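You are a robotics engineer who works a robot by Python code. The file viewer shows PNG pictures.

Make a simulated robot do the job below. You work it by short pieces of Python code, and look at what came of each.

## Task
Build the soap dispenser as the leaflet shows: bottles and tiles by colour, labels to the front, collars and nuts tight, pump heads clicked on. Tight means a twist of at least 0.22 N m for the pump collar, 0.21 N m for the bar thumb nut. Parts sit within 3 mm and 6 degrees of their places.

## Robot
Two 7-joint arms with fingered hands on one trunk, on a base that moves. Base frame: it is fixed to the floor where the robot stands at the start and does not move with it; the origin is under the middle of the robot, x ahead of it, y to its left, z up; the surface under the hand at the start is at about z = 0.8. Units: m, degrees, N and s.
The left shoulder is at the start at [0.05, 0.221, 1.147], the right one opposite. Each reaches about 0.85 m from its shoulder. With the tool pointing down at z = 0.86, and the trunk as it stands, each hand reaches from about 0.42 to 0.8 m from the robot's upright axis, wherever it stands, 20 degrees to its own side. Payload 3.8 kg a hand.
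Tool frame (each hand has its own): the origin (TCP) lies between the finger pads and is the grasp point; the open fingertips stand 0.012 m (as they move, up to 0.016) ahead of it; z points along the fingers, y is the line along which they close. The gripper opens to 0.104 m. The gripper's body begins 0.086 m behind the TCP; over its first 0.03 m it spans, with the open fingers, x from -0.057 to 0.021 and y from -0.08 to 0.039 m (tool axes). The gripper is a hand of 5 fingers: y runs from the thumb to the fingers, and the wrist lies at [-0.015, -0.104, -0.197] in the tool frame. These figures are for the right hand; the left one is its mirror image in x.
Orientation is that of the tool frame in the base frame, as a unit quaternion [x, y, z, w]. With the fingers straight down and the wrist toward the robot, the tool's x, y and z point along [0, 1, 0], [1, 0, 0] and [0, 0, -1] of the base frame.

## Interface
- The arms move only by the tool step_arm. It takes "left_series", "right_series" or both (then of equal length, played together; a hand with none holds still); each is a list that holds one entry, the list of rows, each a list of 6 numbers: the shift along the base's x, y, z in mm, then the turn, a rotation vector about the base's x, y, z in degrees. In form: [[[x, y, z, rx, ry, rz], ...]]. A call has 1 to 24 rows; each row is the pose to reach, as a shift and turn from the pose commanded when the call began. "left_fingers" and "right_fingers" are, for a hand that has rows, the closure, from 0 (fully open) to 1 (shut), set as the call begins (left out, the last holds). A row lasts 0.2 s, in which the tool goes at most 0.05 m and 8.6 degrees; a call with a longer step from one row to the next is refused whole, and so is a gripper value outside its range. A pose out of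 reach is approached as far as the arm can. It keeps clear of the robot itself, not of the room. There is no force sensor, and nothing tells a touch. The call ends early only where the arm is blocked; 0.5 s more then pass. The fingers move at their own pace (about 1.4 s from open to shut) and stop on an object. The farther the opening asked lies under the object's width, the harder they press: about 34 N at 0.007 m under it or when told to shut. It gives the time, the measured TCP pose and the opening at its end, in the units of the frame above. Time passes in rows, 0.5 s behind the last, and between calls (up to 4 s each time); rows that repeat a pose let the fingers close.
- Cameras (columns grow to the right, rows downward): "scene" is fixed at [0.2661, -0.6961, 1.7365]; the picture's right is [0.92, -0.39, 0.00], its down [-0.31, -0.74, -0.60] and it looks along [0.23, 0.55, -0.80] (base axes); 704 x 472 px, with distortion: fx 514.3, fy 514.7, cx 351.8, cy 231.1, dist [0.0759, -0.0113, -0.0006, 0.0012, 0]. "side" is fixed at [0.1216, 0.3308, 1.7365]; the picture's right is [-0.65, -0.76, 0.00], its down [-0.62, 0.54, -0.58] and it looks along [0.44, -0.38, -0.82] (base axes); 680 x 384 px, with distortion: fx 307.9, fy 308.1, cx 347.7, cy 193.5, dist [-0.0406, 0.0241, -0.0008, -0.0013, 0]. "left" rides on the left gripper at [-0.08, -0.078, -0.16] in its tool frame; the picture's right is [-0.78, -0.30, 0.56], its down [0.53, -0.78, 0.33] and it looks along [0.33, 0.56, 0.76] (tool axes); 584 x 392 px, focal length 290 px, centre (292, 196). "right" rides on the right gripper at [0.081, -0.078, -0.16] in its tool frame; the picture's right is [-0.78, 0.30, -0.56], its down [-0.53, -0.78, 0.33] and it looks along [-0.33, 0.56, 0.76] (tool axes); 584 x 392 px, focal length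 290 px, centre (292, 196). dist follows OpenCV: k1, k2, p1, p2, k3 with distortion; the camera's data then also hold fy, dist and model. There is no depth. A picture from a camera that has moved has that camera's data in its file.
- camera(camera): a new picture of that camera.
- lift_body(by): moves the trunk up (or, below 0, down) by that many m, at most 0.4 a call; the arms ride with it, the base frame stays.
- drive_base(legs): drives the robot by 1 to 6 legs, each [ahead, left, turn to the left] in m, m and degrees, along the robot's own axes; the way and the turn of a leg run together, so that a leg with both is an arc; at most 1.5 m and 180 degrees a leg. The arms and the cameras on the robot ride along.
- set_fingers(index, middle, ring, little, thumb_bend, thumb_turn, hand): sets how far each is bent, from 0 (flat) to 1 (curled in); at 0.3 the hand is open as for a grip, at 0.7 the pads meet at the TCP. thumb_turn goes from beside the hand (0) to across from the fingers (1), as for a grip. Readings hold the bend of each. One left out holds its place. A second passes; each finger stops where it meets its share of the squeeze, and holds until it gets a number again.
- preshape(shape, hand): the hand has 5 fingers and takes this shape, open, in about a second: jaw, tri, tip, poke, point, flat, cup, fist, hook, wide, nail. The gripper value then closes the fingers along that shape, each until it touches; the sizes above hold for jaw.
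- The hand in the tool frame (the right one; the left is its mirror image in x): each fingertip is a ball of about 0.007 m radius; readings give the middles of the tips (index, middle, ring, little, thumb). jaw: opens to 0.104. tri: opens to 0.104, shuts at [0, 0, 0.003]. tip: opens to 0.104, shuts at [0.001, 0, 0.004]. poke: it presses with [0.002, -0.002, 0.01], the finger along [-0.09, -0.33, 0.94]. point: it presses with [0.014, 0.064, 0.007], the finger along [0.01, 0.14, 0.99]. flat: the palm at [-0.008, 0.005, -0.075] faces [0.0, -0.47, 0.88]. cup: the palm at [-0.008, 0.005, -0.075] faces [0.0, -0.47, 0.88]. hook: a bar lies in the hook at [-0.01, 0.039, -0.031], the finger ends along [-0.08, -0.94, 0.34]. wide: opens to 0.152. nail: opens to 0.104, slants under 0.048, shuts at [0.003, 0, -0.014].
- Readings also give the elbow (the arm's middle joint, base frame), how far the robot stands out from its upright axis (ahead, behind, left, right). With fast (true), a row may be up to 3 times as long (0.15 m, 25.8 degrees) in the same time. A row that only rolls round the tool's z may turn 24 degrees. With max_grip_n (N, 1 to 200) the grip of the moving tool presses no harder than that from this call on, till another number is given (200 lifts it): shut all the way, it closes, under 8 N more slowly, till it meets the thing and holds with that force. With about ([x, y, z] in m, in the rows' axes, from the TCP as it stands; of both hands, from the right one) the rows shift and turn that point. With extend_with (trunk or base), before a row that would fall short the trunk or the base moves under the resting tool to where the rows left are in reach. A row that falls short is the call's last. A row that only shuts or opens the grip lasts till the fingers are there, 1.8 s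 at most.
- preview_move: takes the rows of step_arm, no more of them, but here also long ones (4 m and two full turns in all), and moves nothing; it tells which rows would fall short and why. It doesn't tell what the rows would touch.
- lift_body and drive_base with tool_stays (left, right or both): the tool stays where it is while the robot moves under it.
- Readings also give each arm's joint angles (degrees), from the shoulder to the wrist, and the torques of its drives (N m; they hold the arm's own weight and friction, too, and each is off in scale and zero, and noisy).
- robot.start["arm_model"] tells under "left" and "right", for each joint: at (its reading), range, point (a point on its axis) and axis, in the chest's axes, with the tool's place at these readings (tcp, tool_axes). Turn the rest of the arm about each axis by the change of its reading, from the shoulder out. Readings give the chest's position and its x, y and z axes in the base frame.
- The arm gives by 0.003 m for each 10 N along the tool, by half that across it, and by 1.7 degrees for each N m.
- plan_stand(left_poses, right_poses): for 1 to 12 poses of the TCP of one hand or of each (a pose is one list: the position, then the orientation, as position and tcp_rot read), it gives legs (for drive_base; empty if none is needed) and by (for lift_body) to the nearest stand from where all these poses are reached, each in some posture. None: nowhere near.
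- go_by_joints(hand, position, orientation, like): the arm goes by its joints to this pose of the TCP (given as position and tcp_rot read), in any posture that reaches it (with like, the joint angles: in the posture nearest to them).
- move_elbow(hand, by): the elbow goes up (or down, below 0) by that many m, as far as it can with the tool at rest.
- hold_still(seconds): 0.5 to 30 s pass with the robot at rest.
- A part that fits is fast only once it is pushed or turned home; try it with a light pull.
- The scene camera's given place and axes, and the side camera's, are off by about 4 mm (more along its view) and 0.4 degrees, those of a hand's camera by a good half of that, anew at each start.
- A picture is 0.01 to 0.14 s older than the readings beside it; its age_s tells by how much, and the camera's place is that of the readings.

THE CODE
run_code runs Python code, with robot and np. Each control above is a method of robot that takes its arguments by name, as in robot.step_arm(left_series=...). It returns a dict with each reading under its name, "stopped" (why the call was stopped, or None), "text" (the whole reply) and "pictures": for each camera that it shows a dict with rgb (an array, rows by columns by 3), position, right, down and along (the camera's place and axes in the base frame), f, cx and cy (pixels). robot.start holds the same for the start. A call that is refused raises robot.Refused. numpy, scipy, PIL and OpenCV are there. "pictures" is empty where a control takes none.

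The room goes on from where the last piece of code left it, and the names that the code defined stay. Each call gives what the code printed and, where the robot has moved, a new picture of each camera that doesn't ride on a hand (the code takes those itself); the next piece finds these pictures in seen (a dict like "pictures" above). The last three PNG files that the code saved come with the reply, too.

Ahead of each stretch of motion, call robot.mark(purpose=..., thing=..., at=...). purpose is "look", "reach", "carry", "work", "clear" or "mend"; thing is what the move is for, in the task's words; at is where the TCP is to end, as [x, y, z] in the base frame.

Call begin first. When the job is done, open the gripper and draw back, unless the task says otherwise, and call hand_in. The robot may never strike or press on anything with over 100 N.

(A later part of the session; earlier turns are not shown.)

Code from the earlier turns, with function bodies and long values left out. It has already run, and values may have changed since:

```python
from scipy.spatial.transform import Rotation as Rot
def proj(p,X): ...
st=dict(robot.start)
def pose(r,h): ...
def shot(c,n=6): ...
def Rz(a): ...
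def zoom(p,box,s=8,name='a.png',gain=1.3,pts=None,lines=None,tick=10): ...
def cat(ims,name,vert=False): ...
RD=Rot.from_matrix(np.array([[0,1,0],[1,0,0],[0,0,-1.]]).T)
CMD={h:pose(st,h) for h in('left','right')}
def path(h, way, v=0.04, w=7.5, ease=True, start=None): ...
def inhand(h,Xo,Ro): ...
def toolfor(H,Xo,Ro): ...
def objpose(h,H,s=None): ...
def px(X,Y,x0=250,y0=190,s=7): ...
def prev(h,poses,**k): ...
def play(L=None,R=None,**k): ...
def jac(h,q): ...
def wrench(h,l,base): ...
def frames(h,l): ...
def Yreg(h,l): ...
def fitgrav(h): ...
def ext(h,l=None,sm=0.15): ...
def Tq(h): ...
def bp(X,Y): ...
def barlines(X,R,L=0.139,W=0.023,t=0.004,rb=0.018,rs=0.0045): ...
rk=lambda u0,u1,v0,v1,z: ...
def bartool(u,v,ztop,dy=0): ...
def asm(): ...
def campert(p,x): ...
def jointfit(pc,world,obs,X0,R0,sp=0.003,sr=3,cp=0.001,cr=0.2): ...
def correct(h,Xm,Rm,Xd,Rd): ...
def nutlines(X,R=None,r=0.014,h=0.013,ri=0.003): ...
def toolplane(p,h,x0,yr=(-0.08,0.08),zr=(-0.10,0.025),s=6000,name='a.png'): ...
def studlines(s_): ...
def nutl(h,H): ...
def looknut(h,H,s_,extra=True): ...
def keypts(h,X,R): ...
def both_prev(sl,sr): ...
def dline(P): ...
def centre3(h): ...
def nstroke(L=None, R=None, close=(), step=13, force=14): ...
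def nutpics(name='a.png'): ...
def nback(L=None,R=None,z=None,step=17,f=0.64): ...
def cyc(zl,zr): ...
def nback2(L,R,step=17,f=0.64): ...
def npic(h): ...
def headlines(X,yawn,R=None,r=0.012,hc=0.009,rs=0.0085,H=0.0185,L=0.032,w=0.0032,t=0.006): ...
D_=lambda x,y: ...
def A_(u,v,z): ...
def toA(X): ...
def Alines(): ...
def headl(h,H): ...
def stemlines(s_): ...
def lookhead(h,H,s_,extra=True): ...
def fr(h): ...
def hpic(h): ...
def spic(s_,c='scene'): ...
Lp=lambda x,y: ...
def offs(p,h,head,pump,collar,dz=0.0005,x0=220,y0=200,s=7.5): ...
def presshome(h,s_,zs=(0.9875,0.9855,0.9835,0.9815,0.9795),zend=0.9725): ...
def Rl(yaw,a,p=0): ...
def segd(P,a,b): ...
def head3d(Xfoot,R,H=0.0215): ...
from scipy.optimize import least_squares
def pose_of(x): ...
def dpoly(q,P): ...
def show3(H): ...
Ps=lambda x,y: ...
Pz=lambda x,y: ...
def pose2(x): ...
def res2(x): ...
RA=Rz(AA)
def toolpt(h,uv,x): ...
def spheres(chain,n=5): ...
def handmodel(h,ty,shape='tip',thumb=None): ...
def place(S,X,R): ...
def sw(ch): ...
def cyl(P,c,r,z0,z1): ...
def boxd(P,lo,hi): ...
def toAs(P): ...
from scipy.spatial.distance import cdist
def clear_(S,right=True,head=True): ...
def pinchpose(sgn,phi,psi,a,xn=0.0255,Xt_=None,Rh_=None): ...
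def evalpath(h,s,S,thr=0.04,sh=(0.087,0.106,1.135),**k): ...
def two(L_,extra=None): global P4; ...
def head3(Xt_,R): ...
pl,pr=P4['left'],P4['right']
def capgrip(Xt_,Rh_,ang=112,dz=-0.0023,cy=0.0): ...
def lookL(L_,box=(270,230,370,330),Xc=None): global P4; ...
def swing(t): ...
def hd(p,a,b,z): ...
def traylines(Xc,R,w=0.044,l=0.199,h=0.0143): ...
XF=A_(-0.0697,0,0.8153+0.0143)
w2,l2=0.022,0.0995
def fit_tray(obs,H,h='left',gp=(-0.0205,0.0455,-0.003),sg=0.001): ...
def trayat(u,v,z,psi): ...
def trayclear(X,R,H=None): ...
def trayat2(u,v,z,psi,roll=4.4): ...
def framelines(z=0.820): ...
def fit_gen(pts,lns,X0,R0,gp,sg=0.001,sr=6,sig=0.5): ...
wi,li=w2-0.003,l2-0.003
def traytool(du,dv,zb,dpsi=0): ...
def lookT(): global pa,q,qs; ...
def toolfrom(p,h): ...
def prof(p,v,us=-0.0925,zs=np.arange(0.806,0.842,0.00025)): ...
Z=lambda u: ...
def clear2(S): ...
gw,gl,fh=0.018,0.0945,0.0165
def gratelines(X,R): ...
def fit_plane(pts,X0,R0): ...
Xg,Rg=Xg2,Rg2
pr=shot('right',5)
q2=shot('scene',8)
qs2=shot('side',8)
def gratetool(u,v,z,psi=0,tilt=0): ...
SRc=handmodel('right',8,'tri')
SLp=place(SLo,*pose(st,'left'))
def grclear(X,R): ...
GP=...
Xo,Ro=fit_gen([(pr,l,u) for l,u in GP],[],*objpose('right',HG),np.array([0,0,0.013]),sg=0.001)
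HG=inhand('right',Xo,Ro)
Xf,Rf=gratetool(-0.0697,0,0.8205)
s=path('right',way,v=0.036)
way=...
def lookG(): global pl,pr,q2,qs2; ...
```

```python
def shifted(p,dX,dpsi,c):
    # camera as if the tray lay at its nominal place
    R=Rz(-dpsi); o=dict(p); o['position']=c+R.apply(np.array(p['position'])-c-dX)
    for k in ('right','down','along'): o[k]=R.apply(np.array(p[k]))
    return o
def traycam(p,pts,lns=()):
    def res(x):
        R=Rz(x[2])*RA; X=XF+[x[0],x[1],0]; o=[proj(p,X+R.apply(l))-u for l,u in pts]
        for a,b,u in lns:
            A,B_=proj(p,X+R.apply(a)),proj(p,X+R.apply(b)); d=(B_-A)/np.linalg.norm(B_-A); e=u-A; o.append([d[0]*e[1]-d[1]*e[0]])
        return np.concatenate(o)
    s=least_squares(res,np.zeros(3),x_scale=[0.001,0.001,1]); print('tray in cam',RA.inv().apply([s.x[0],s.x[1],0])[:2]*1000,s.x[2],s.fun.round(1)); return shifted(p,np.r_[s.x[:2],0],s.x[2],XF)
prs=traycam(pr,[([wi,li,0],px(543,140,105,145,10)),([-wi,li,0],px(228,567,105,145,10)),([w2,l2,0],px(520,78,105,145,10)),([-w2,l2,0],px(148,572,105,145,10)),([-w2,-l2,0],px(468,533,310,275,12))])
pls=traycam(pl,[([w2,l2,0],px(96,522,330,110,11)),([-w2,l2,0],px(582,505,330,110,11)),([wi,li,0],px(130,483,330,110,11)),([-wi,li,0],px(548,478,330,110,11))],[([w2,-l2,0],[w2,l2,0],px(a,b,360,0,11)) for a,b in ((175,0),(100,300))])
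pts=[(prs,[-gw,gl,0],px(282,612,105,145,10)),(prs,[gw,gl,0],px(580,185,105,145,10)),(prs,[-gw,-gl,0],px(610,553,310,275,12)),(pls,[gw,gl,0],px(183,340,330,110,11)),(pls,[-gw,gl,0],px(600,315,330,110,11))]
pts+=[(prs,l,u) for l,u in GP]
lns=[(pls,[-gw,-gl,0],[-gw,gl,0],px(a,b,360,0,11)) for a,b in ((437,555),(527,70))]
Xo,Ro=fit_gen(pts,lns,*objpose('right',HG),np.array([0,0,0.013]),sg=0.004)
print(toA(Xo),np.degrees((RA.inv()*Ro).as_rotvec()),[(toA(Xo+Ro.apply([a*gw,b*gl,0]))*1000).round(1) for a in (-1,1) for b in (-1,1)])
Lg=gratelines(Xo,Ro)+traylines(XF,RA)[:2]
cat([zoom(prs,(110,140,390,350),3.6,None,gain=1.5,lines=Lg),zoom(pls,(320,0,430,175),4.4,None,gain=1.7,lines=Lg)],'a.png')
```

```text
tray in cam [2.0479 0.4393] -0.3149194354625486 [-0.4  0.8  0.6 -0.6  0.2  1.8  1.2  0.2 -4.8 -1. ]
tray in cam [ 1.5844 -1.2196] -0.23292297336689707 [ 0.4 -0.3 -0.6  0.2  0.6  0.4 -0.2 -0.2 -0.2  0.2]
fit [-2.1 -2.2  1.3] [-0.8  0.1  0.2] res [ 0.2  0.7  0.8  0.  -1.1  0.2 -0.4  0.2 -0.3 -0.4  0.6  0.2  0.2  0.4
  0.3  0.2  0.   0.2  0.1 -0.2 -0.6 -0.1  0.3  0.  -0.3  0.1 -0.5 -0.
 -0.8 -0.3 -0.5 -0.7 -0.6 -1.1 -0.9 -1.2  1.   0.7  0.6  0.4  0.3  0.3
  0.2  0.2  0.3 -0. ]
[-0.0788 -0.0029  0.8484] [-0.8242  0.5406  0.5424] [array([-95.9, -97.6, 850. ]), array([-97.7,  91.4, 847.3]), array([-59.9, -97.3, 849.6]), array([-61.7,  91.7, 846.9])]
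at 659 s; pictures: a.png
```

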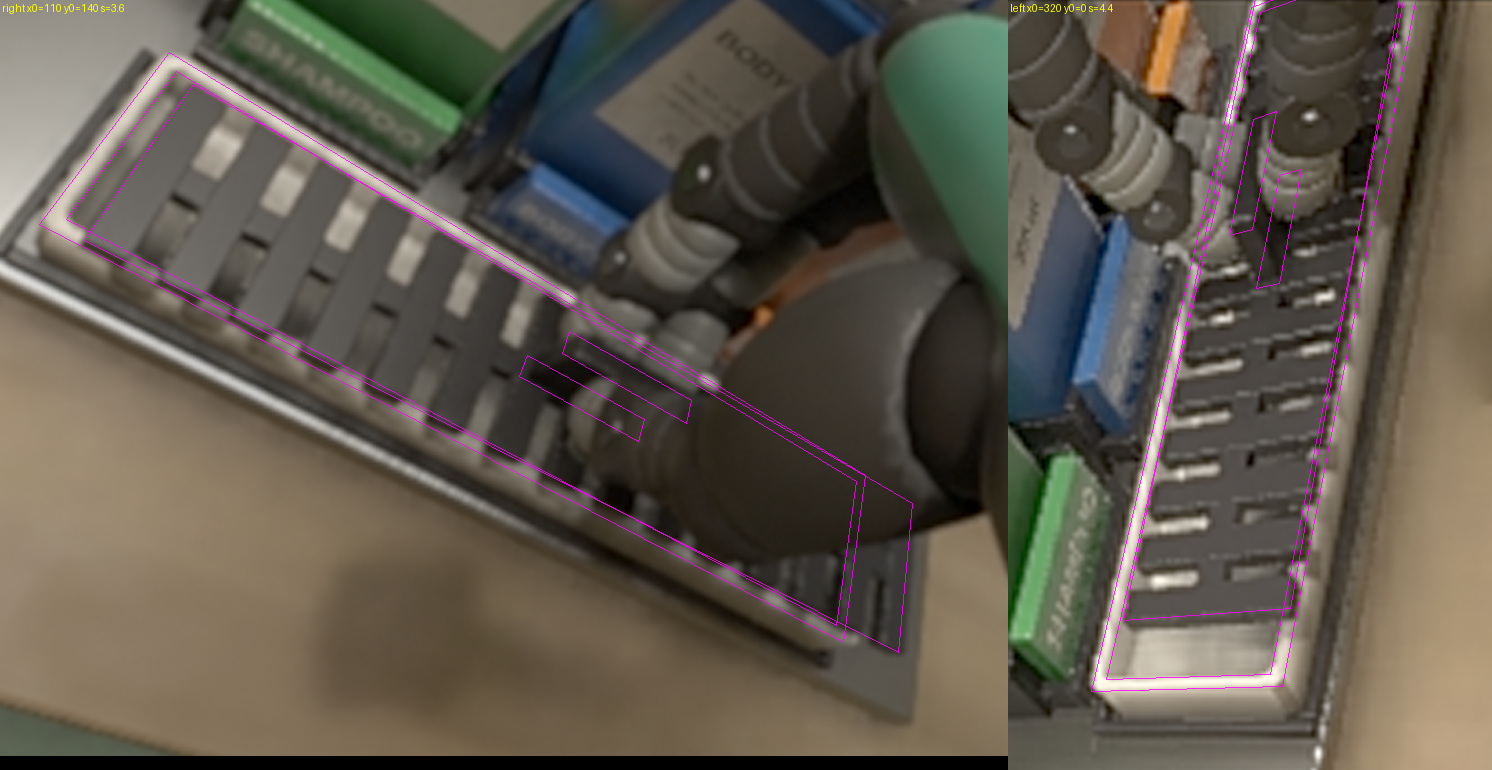

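```python
XR,RR=pose(st,'right'); Xc_,Rc_=CMD['right']
dR=RA*Ro.inv(); tgt=A_(-0.0697,0,0.8375)
HGr=(RR.inv().apply(Xo-XR),RR.inv()*Ro)     # in the tray-relative frame
Xt_,Rt_=toolfor(HGr,tgt,RA); eR=RR*Rc_.inv()
Rt_=eR.inv()*Rt_; Xt_=Xt_+0.4*(Xc_-XR)
print(toA(Xt_),{k:round(v*1000,1) for k,v in clear2(place(SRc,Xt_,Rt_)).items()})
play(R=path('right',[(Xt_+[0,0,0.004],Rt_),(Xt_,Rt_)],v=0.004)); fr('right')
def lookG2():
    global pr,pl,qs2
    pr=shot('right',6); pl=shot('left',6); qs2=shot('side',8)
    cat([zoom(pr,(105,135,185,220),10,None,gain=1.5),zoom(pr,(310,275,375,335),12,None,gain=2.0)],'a.png')
    cat([zoom(pl,(330,110,405,175),11,None,gain=1.8),zoom(pl,(345,0,430,65),10,None,gain=1.8)],'b.png')
    zoom(pr,(100,120,390,350),5,'c.png',gain=1.6)
lookG2()
```

```text
[-0.0691  0.0022  0.8563] {'bar': np.float64(3.6), 'collar': np.float64(19.5), 'nut': np.float64(70.5), 'heads': np.float64(23.1), 'tiles': np.float64(9.1)}
right t 660.8 B [-74.2   0.4 856.5] err [0.1 0.6 0.2] [ 0.1 -0.   0.2] open 0.0 q [119.0, 34.7, -128.2, 138.2, 41.1, -77.2, 121.2] tq [7.94, 1.15, 6.97, 0.69, -0.4, -0.31, 0.16]
[ 9.   6.6  4.3 -8.1  7.1  4.5 -0.4 -7.6  3.2] [ 0.22 -2.06  4.49  0.06  0.43  0.11] cmd z 0.8563
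at 661 s; pictures: scene, side, a.png, b.png, c.png
```

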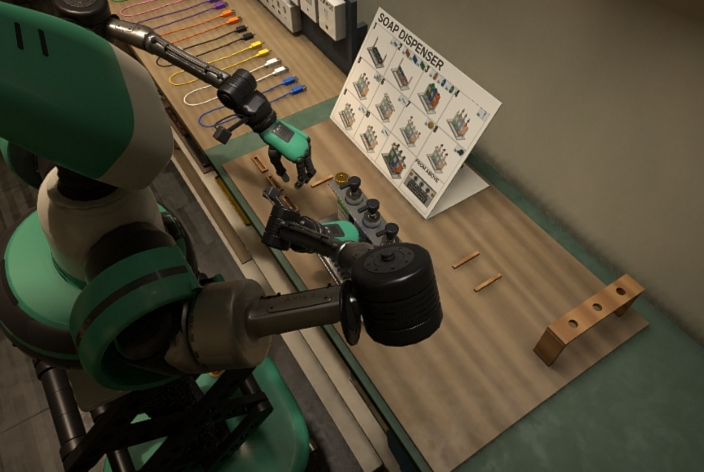

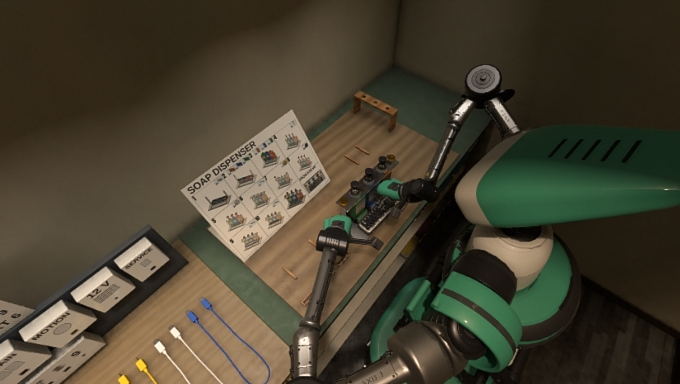

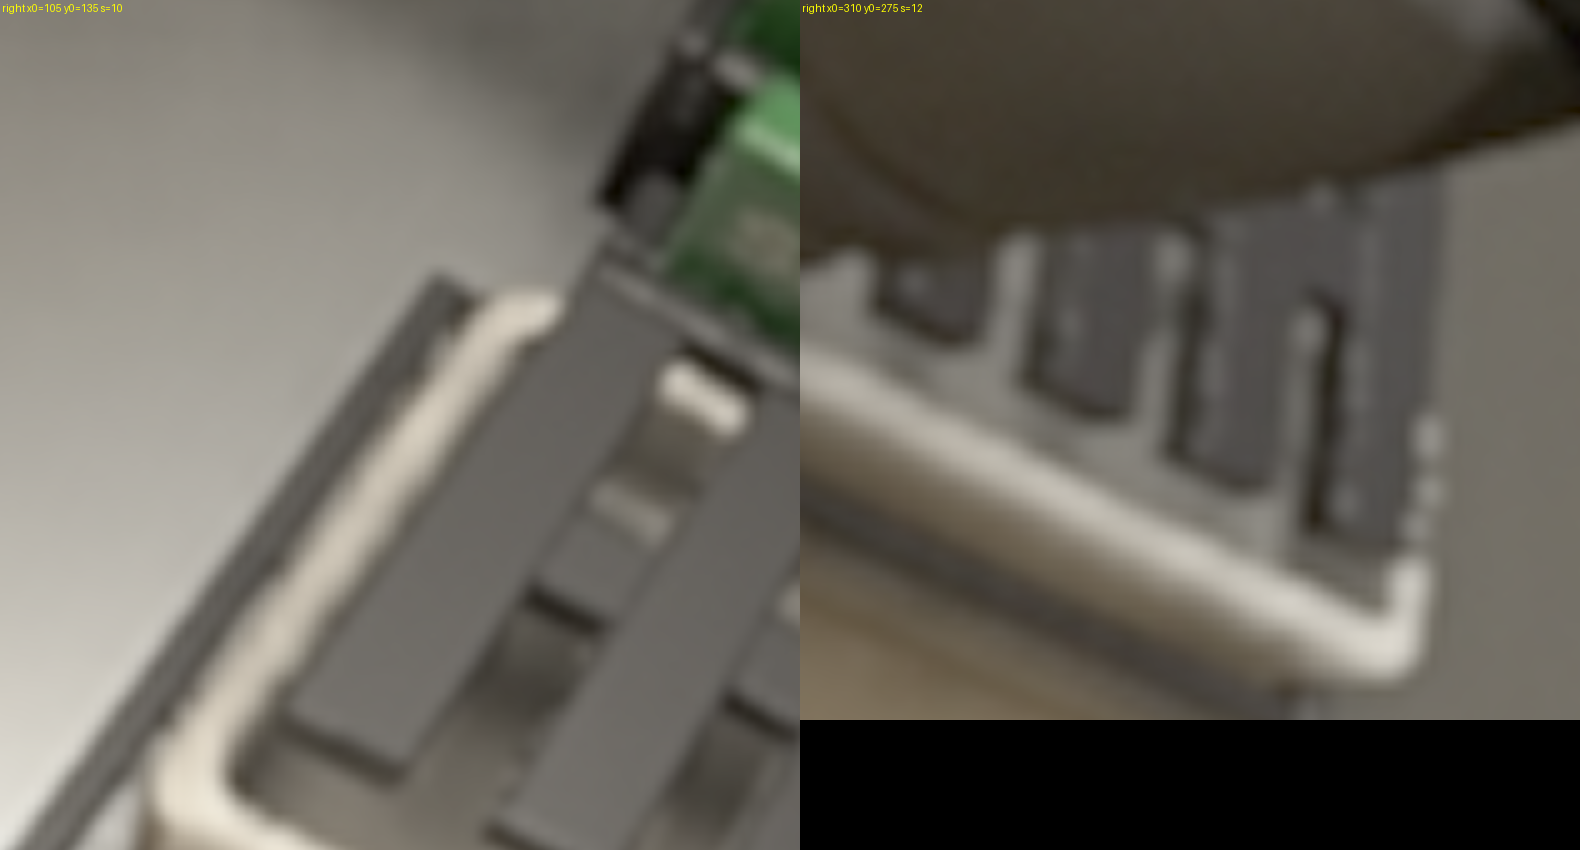

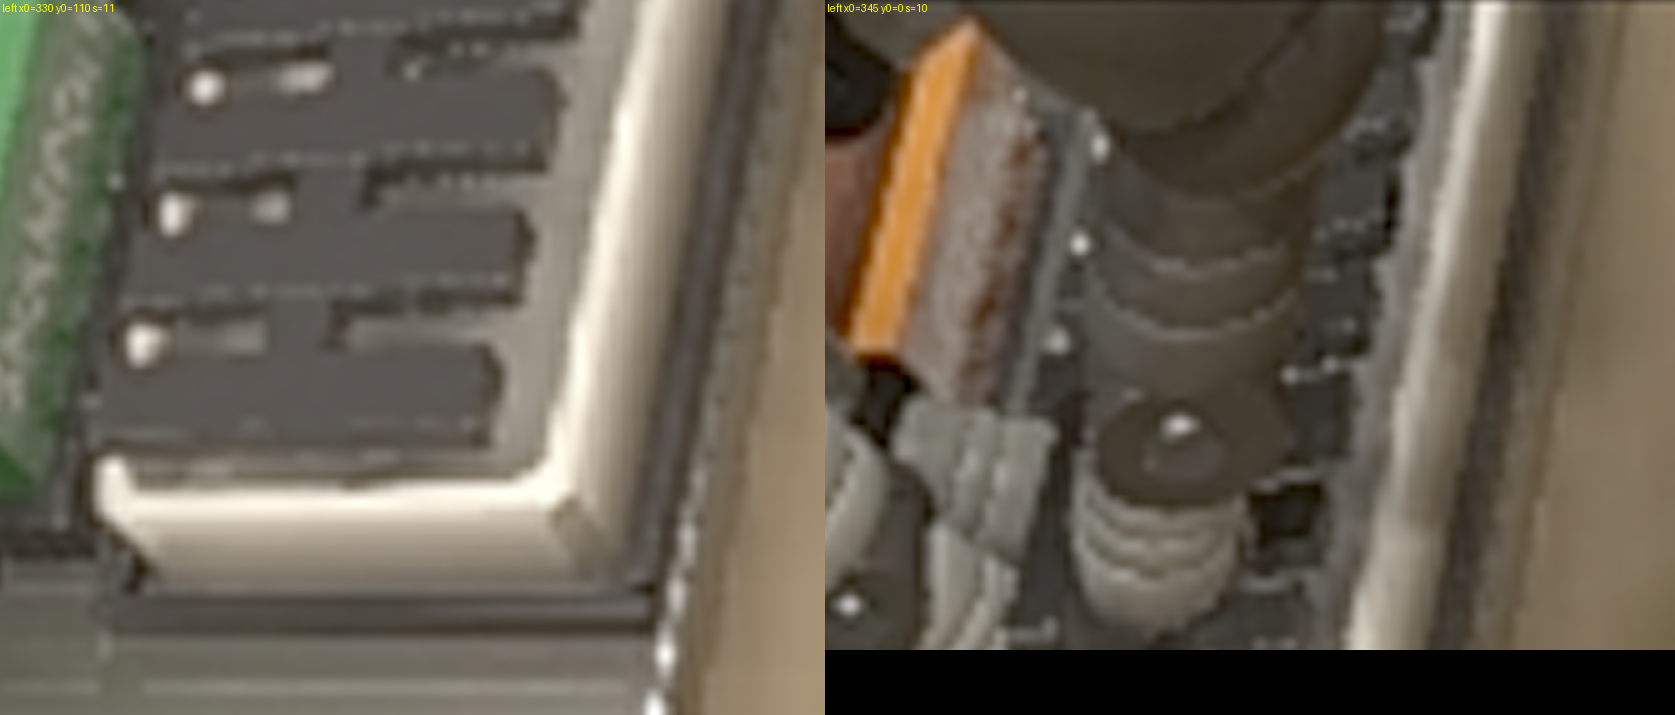

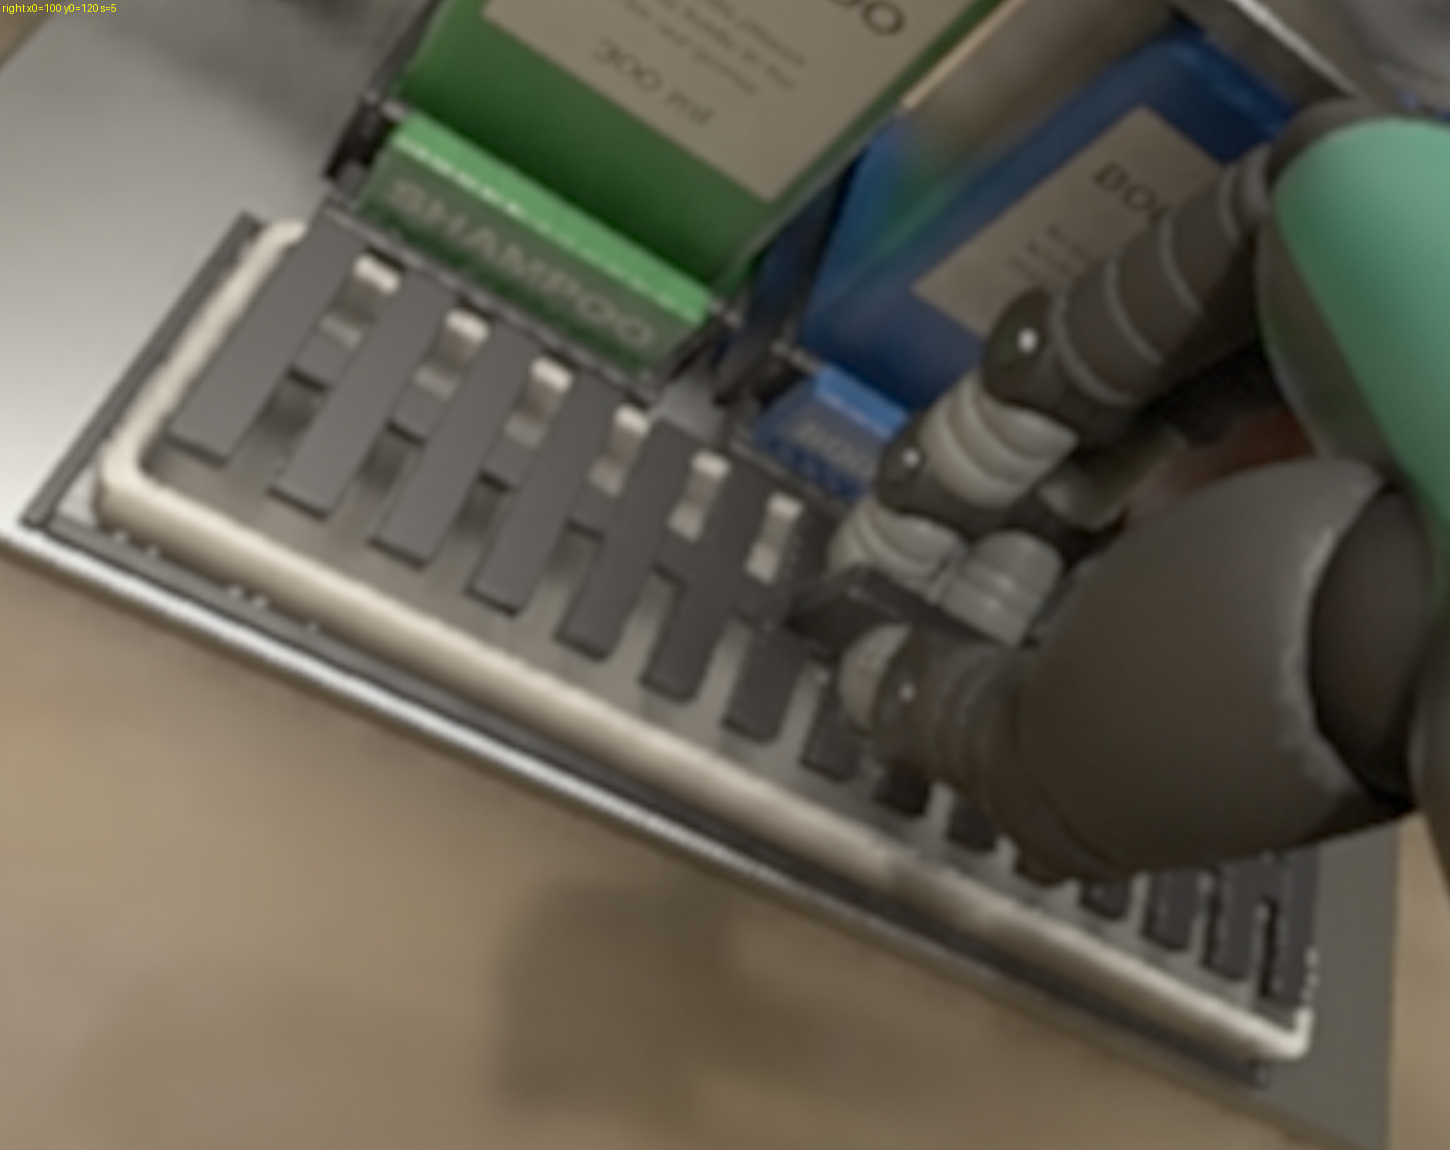

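```python
def joint(trp,trl,gpn,gln,X0,R0):
    # cameras: x,y,yaw each; tray: half length; grate: pose and half length
    def unpack(x):
        cams={'r':shifted(pr,np.r_[x[0:2],0],x[2],XF),'l':shifted(pl,np.r_[x[3:5],0],x[5],XF)}
        return cams,x[6],X0+x[7:10],R0*Rot.from_rotvec(x[10:13],degrees=True),x[13],x[14]
    def ln(p,A,B_,u):
        A,B_=proj(p,A),proj(p,B_); d=(B_-A)/np.linalg.norm(B_-A); e=u-A; return [d[0]*e[1]-d[1]*e[0]]
    def res(x):
        cams,dl,X,R,dg,dz=unpack(x)
        T=lambda l: XF+RA.apply([l[0],l[1]+np.sign(l[1])*dl,l[2]+dz]); G_=lambda l: X+R.apply([l[0],l[1]*(1+dg/gl),l[2]])
        o=[proj(cams[c],T(l))-u for c,l,u in trp]+[ln(cams[c],T(a),T(b),u) for c,a,b,u in trl]+[proj(cams[c],G_(l))-u for c,l,u in gpn]+[ln(cams[c],G_(a),G_(b),u) for c,a,b,u in gln]
        return np.r_[np.concatenate(o)/0.5,x[6]/0.002,x[7:10]/0.004,x[10:13]/1.0,x[13]/0.001,x[14]/0.0015]
    s=least_squares(res,np.zeros(15),x_scale=[.001,.001,1,.001,.001,1,.001,.001,.001,.001,1,1,1,.001,.001]); cams,dl,X,R,dg,dz=unpack(s.x)
    print('res',(s.fun[:-9]*0.5).round(1)); print('tray dl %.1f dz %.1f grate dl %.1f'%(dl*1000,dz*1000,dg*1000),'grate',(toA(X)*1000).round(1),np.degrees((RA.inv()*R).as_rotvec()).round(2))
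    print([(toA(X+R.apply([a*gw,b*(gl+dg),0]))*1000).round(1) for a in (-1,1) for b in (-1,1)],'tray inner u',-69.7-wi*1000,-69.7+wi*1000,'v',(li+dl)*1000,'top',829.6+dz*1000)
    return X,R
TL=[('l',[w2,l2,0],px(96,522,330,110,11)),('l',[-w2,l2,0],px(582,505,330,110,11)),('l',[wi,li,0],px(130,483,330,110,11)),('l',[-wi,li,0],px(548,478,330,110,11))]
trp=TL+[('r',[-wi,li,0],px(212,783,105,135,10)),('r',[-w2,l2,0],px(130,808,105,135,10)),('r',[w2,l2,0],px(503,268,105,135,10)),('r',[-wi,-li,0],px(588,628,310,275,12)),('r',[-w2,-l2,0],px(620,695,310,275,12))]
trl=[('l',[-wi,-l2,0],[-wi,l2,0],px(a,b,345,0,10)) for a,b in ((652,0),(525,640))]+[('l',[w2,-l2,0],[w2,l2,0],px(a,b,360,0,11)) for a,b in ((175,0),(100,300))]
gpn=[('r',[-gw,gl,0],px(287,712,105,135,10)),('r',[gw,gl,0],px(585,283,105,135,10)),('r',[-gw,-gl,0],px(608,550,310,275,12)),('l',[-gw,gl,0],px(487,420,330,110,11)),('l',[gw,gl,0],px(95,438,330,110,11))]
gln=[('l',[-gw,-gl,0],[-gw,gl,0],px(a,b,345,0,10)) for a,b in ((575,130),(500,480))]
Xo,Ro=joint(trp,trl,gpn,gln,tgt,RA)
```

```text
res [ 0.3 -0.4 -0.5  0.2  0.5  0.4 -0.  -0.3 -0.4  0.3 -0.3 -0.5  0.7  0.4
  0.3  0.1 -0.2 -0.5  0.   0.  -0.1  0.3 -0.2  0.2  0.2 -0.1 -0.1  0.1
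 -0.1  0.1  0.1 -0.  -0.2 -0. ]
tray dl 1.4 dz 1.5 grate dl 0.1 grate [-67.6   1.7 837.4] [ 0.28  0.39 -0.04]
[array([-85.6, -92.9, 837. ]), array([-85.5,  96.3, 838. ]), array([-49.6, -92.9, 836.8]), array([-49.5,  96.3, 837.7])] tray inner u -88.7 -50.7 v 97.93753987852936 top 831.0900558943276
at 661 s; pictures: none, as the robot has not moved
```

```python
X0,R0=CMD['right']; X1=X0+RA.apply([-0.0022,-0.0014,0])
play(R=[(X1+[0,0,-dz],R0) for dz in (0.0005,0.002,0.005,0.008,0.0105)]); fr('right')
lookG2()
```

```text
right t 662.1 B [-76.8  -2.9 846. ] err [ 0.2 -1.4  0.2] [0.  0.  0.2] open 0.0 q [117.5, 34.5, -129.2, 138.1, 39.0, -77.4, 122.2] tq [7.95, 0.3, 6.9, 1.12, -0.44, -0.4, 0.26]
[ 9.   6.6  4.3 -8.1  7.1  4.5 -0.4 -7.6  3.2] [ 0.01 -1.66  4.42  0.04  0.32 -0.01] cmd z 0.8458
at 662 s; pictures: scene, side, a.png, b.png, c.png
```

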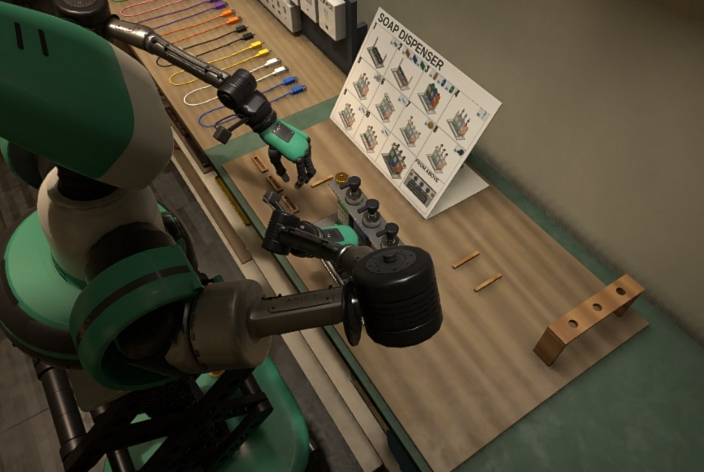

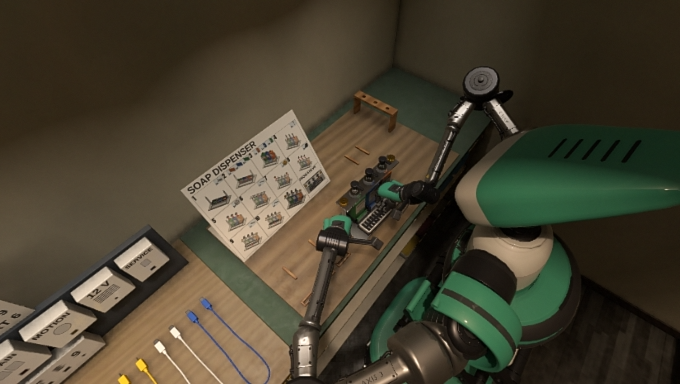

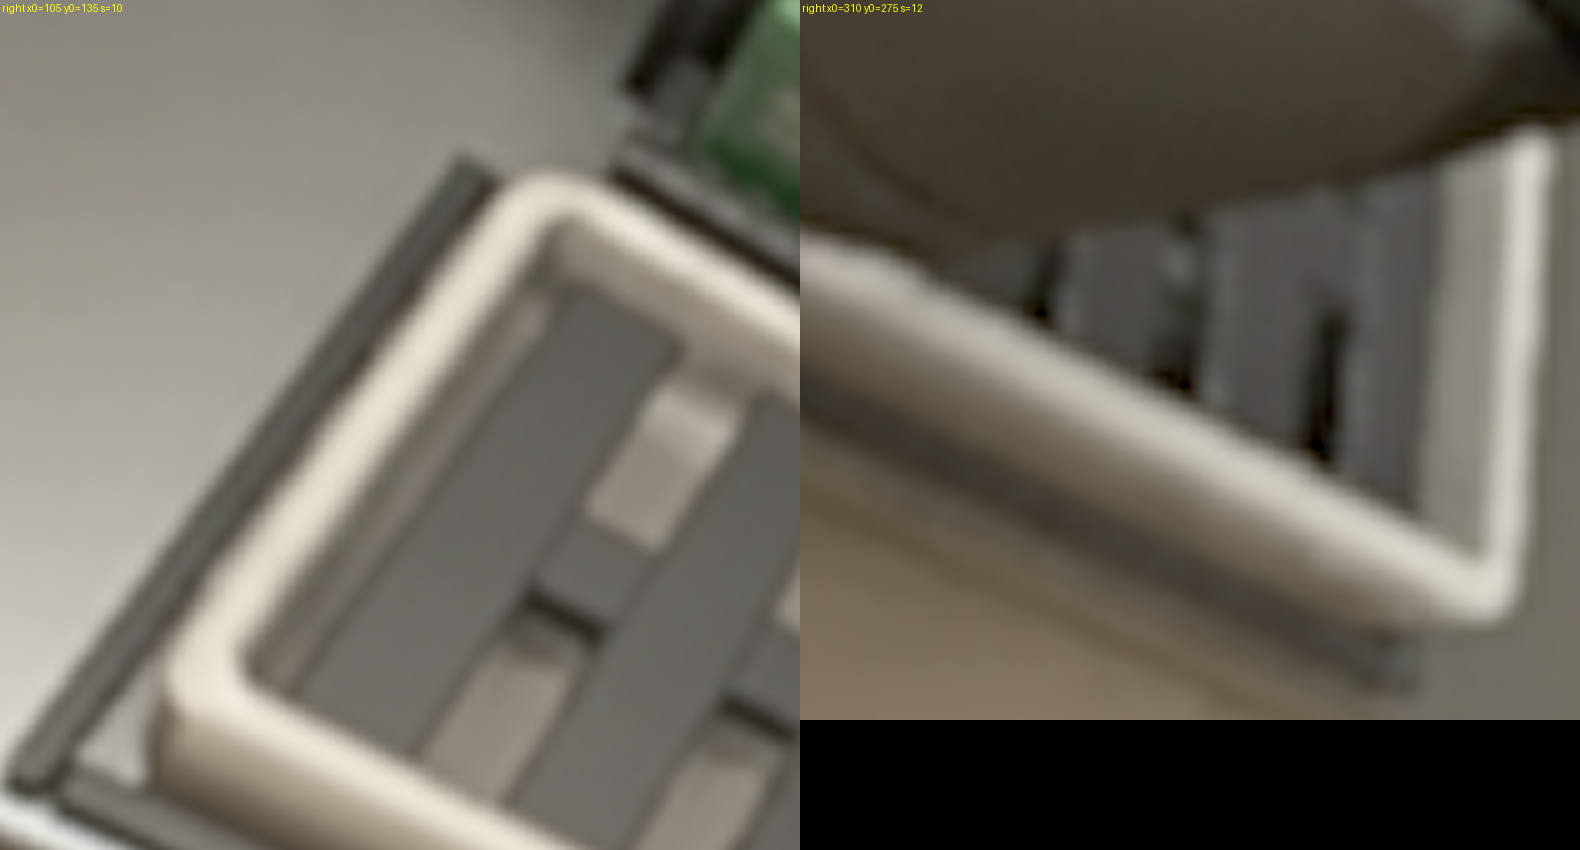

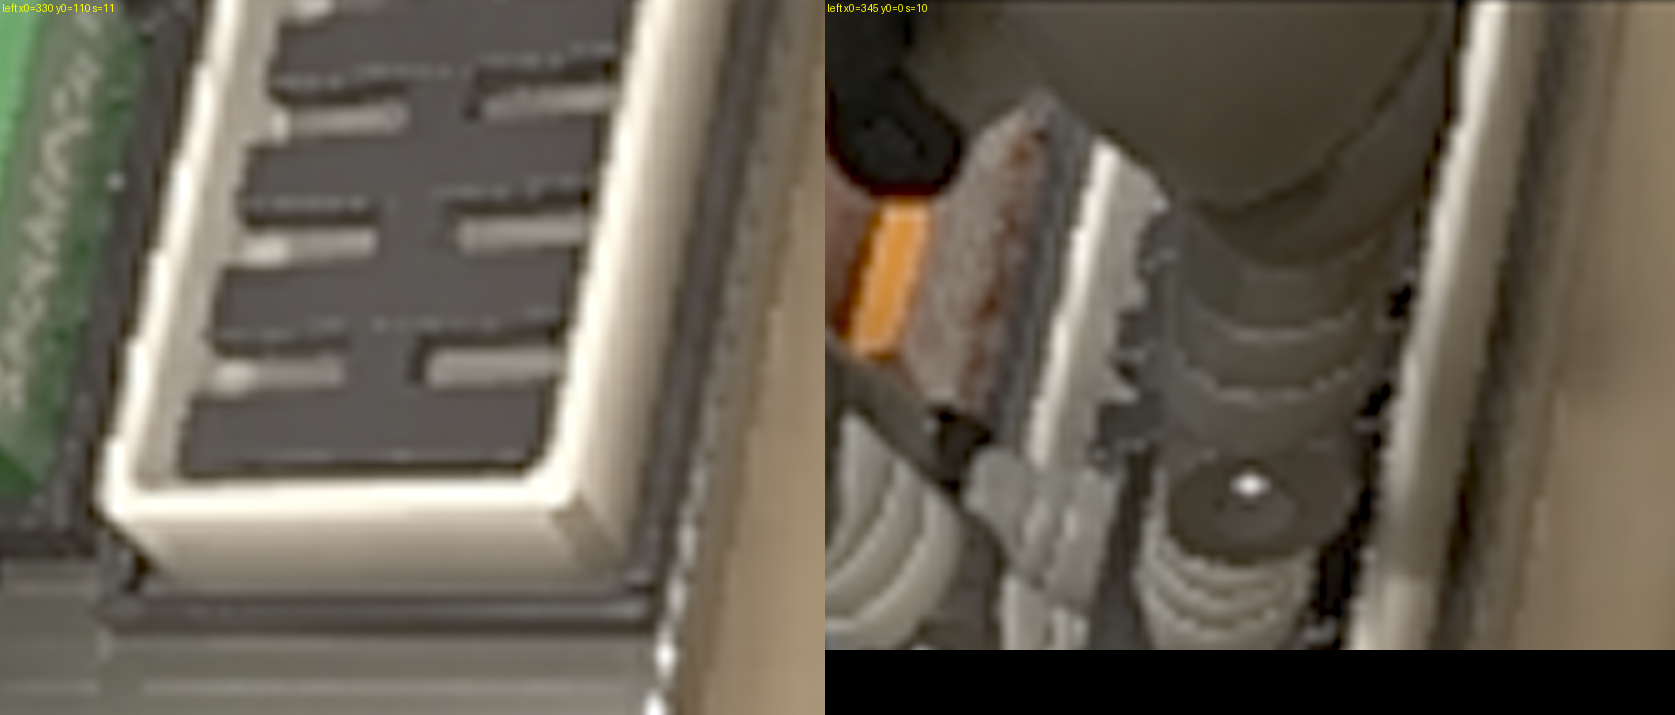

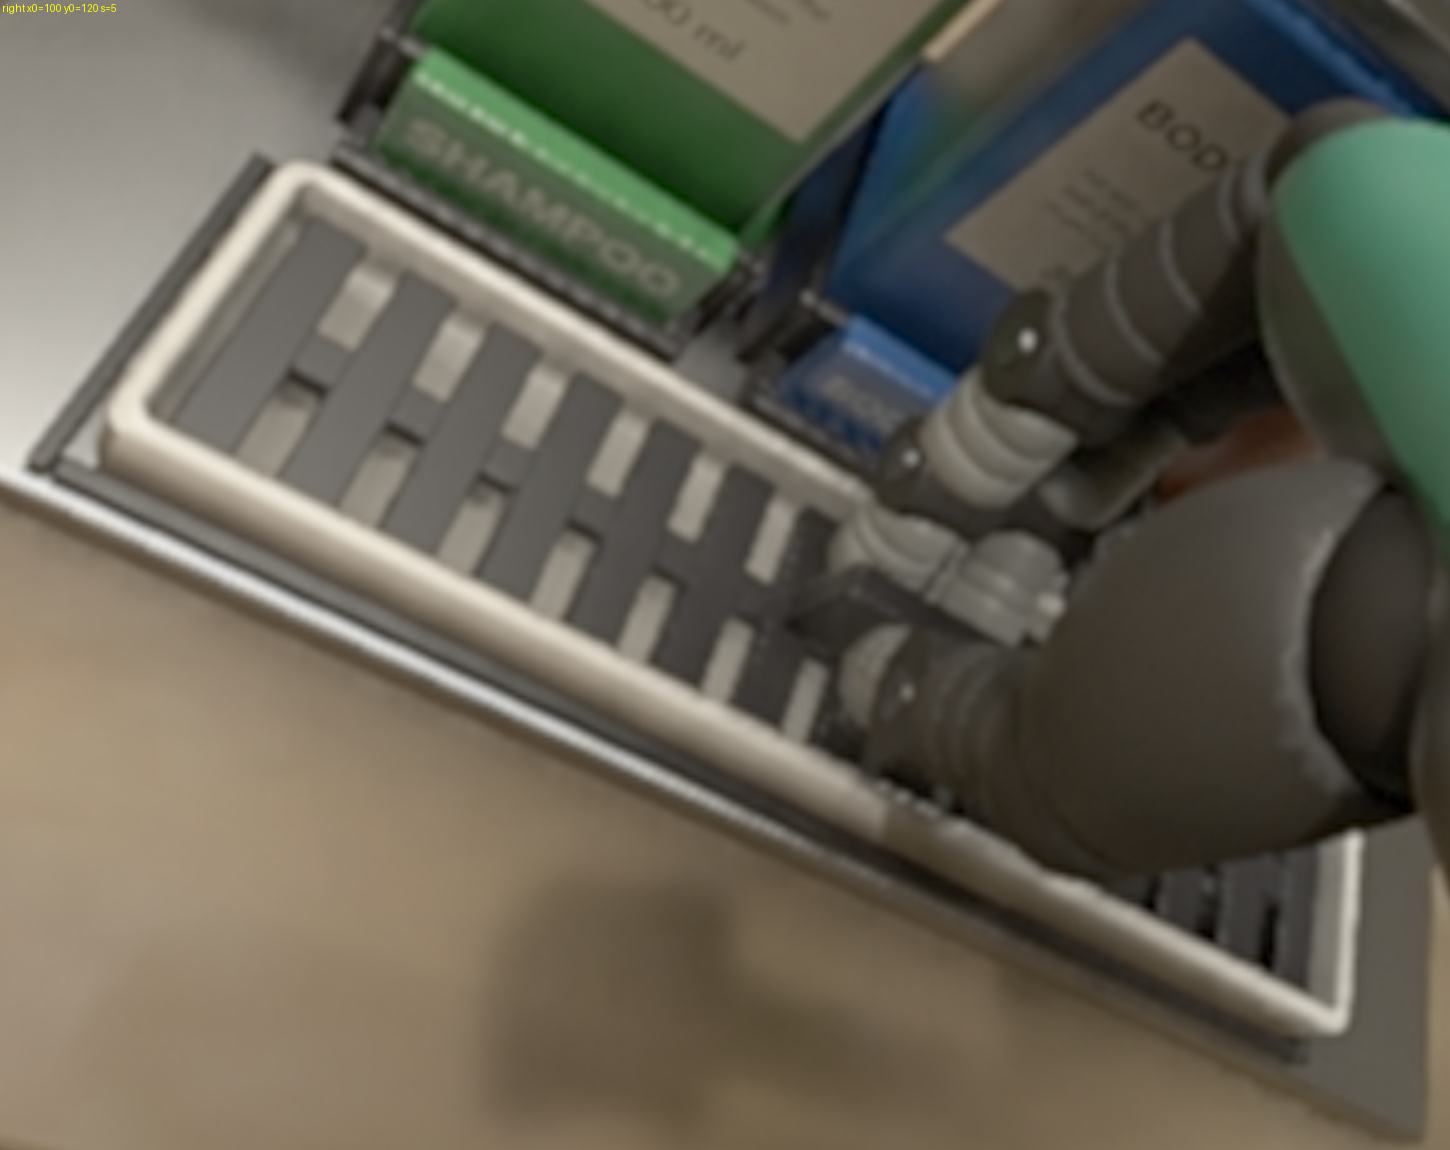

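```python
X0,R0=CMD['right']; X1=X0+RA.apply([0.0,0.0012,0])
play(R=[(X1+[0,0,-dz],R0) for dz in (0.0015,0.0035,0.005)]); fr('right')
lookG2()
```

```text
right t 663.1 B [-75.7  -0.2 842.9] err [0.9 0.2 2.1] [ 0.1 -0.   0.2] open 0.0 q [116.6, 33.9, -129.3, 137.5, 38.3, -77.5, 122.6] tq [7.13, 0.46, 5.73, 1.57, -0.12, 0.08, 0.17]
[ 9.   6.6  4.3 -8.1  7.1  4.5 -0.4 -7.6  3.2] [ 0.05 -1.49  0.56  0.14  0.4   0.15] cmd z 0.8408
at 663 s; pictures: scene, side, a.png, b.png, c.png
```

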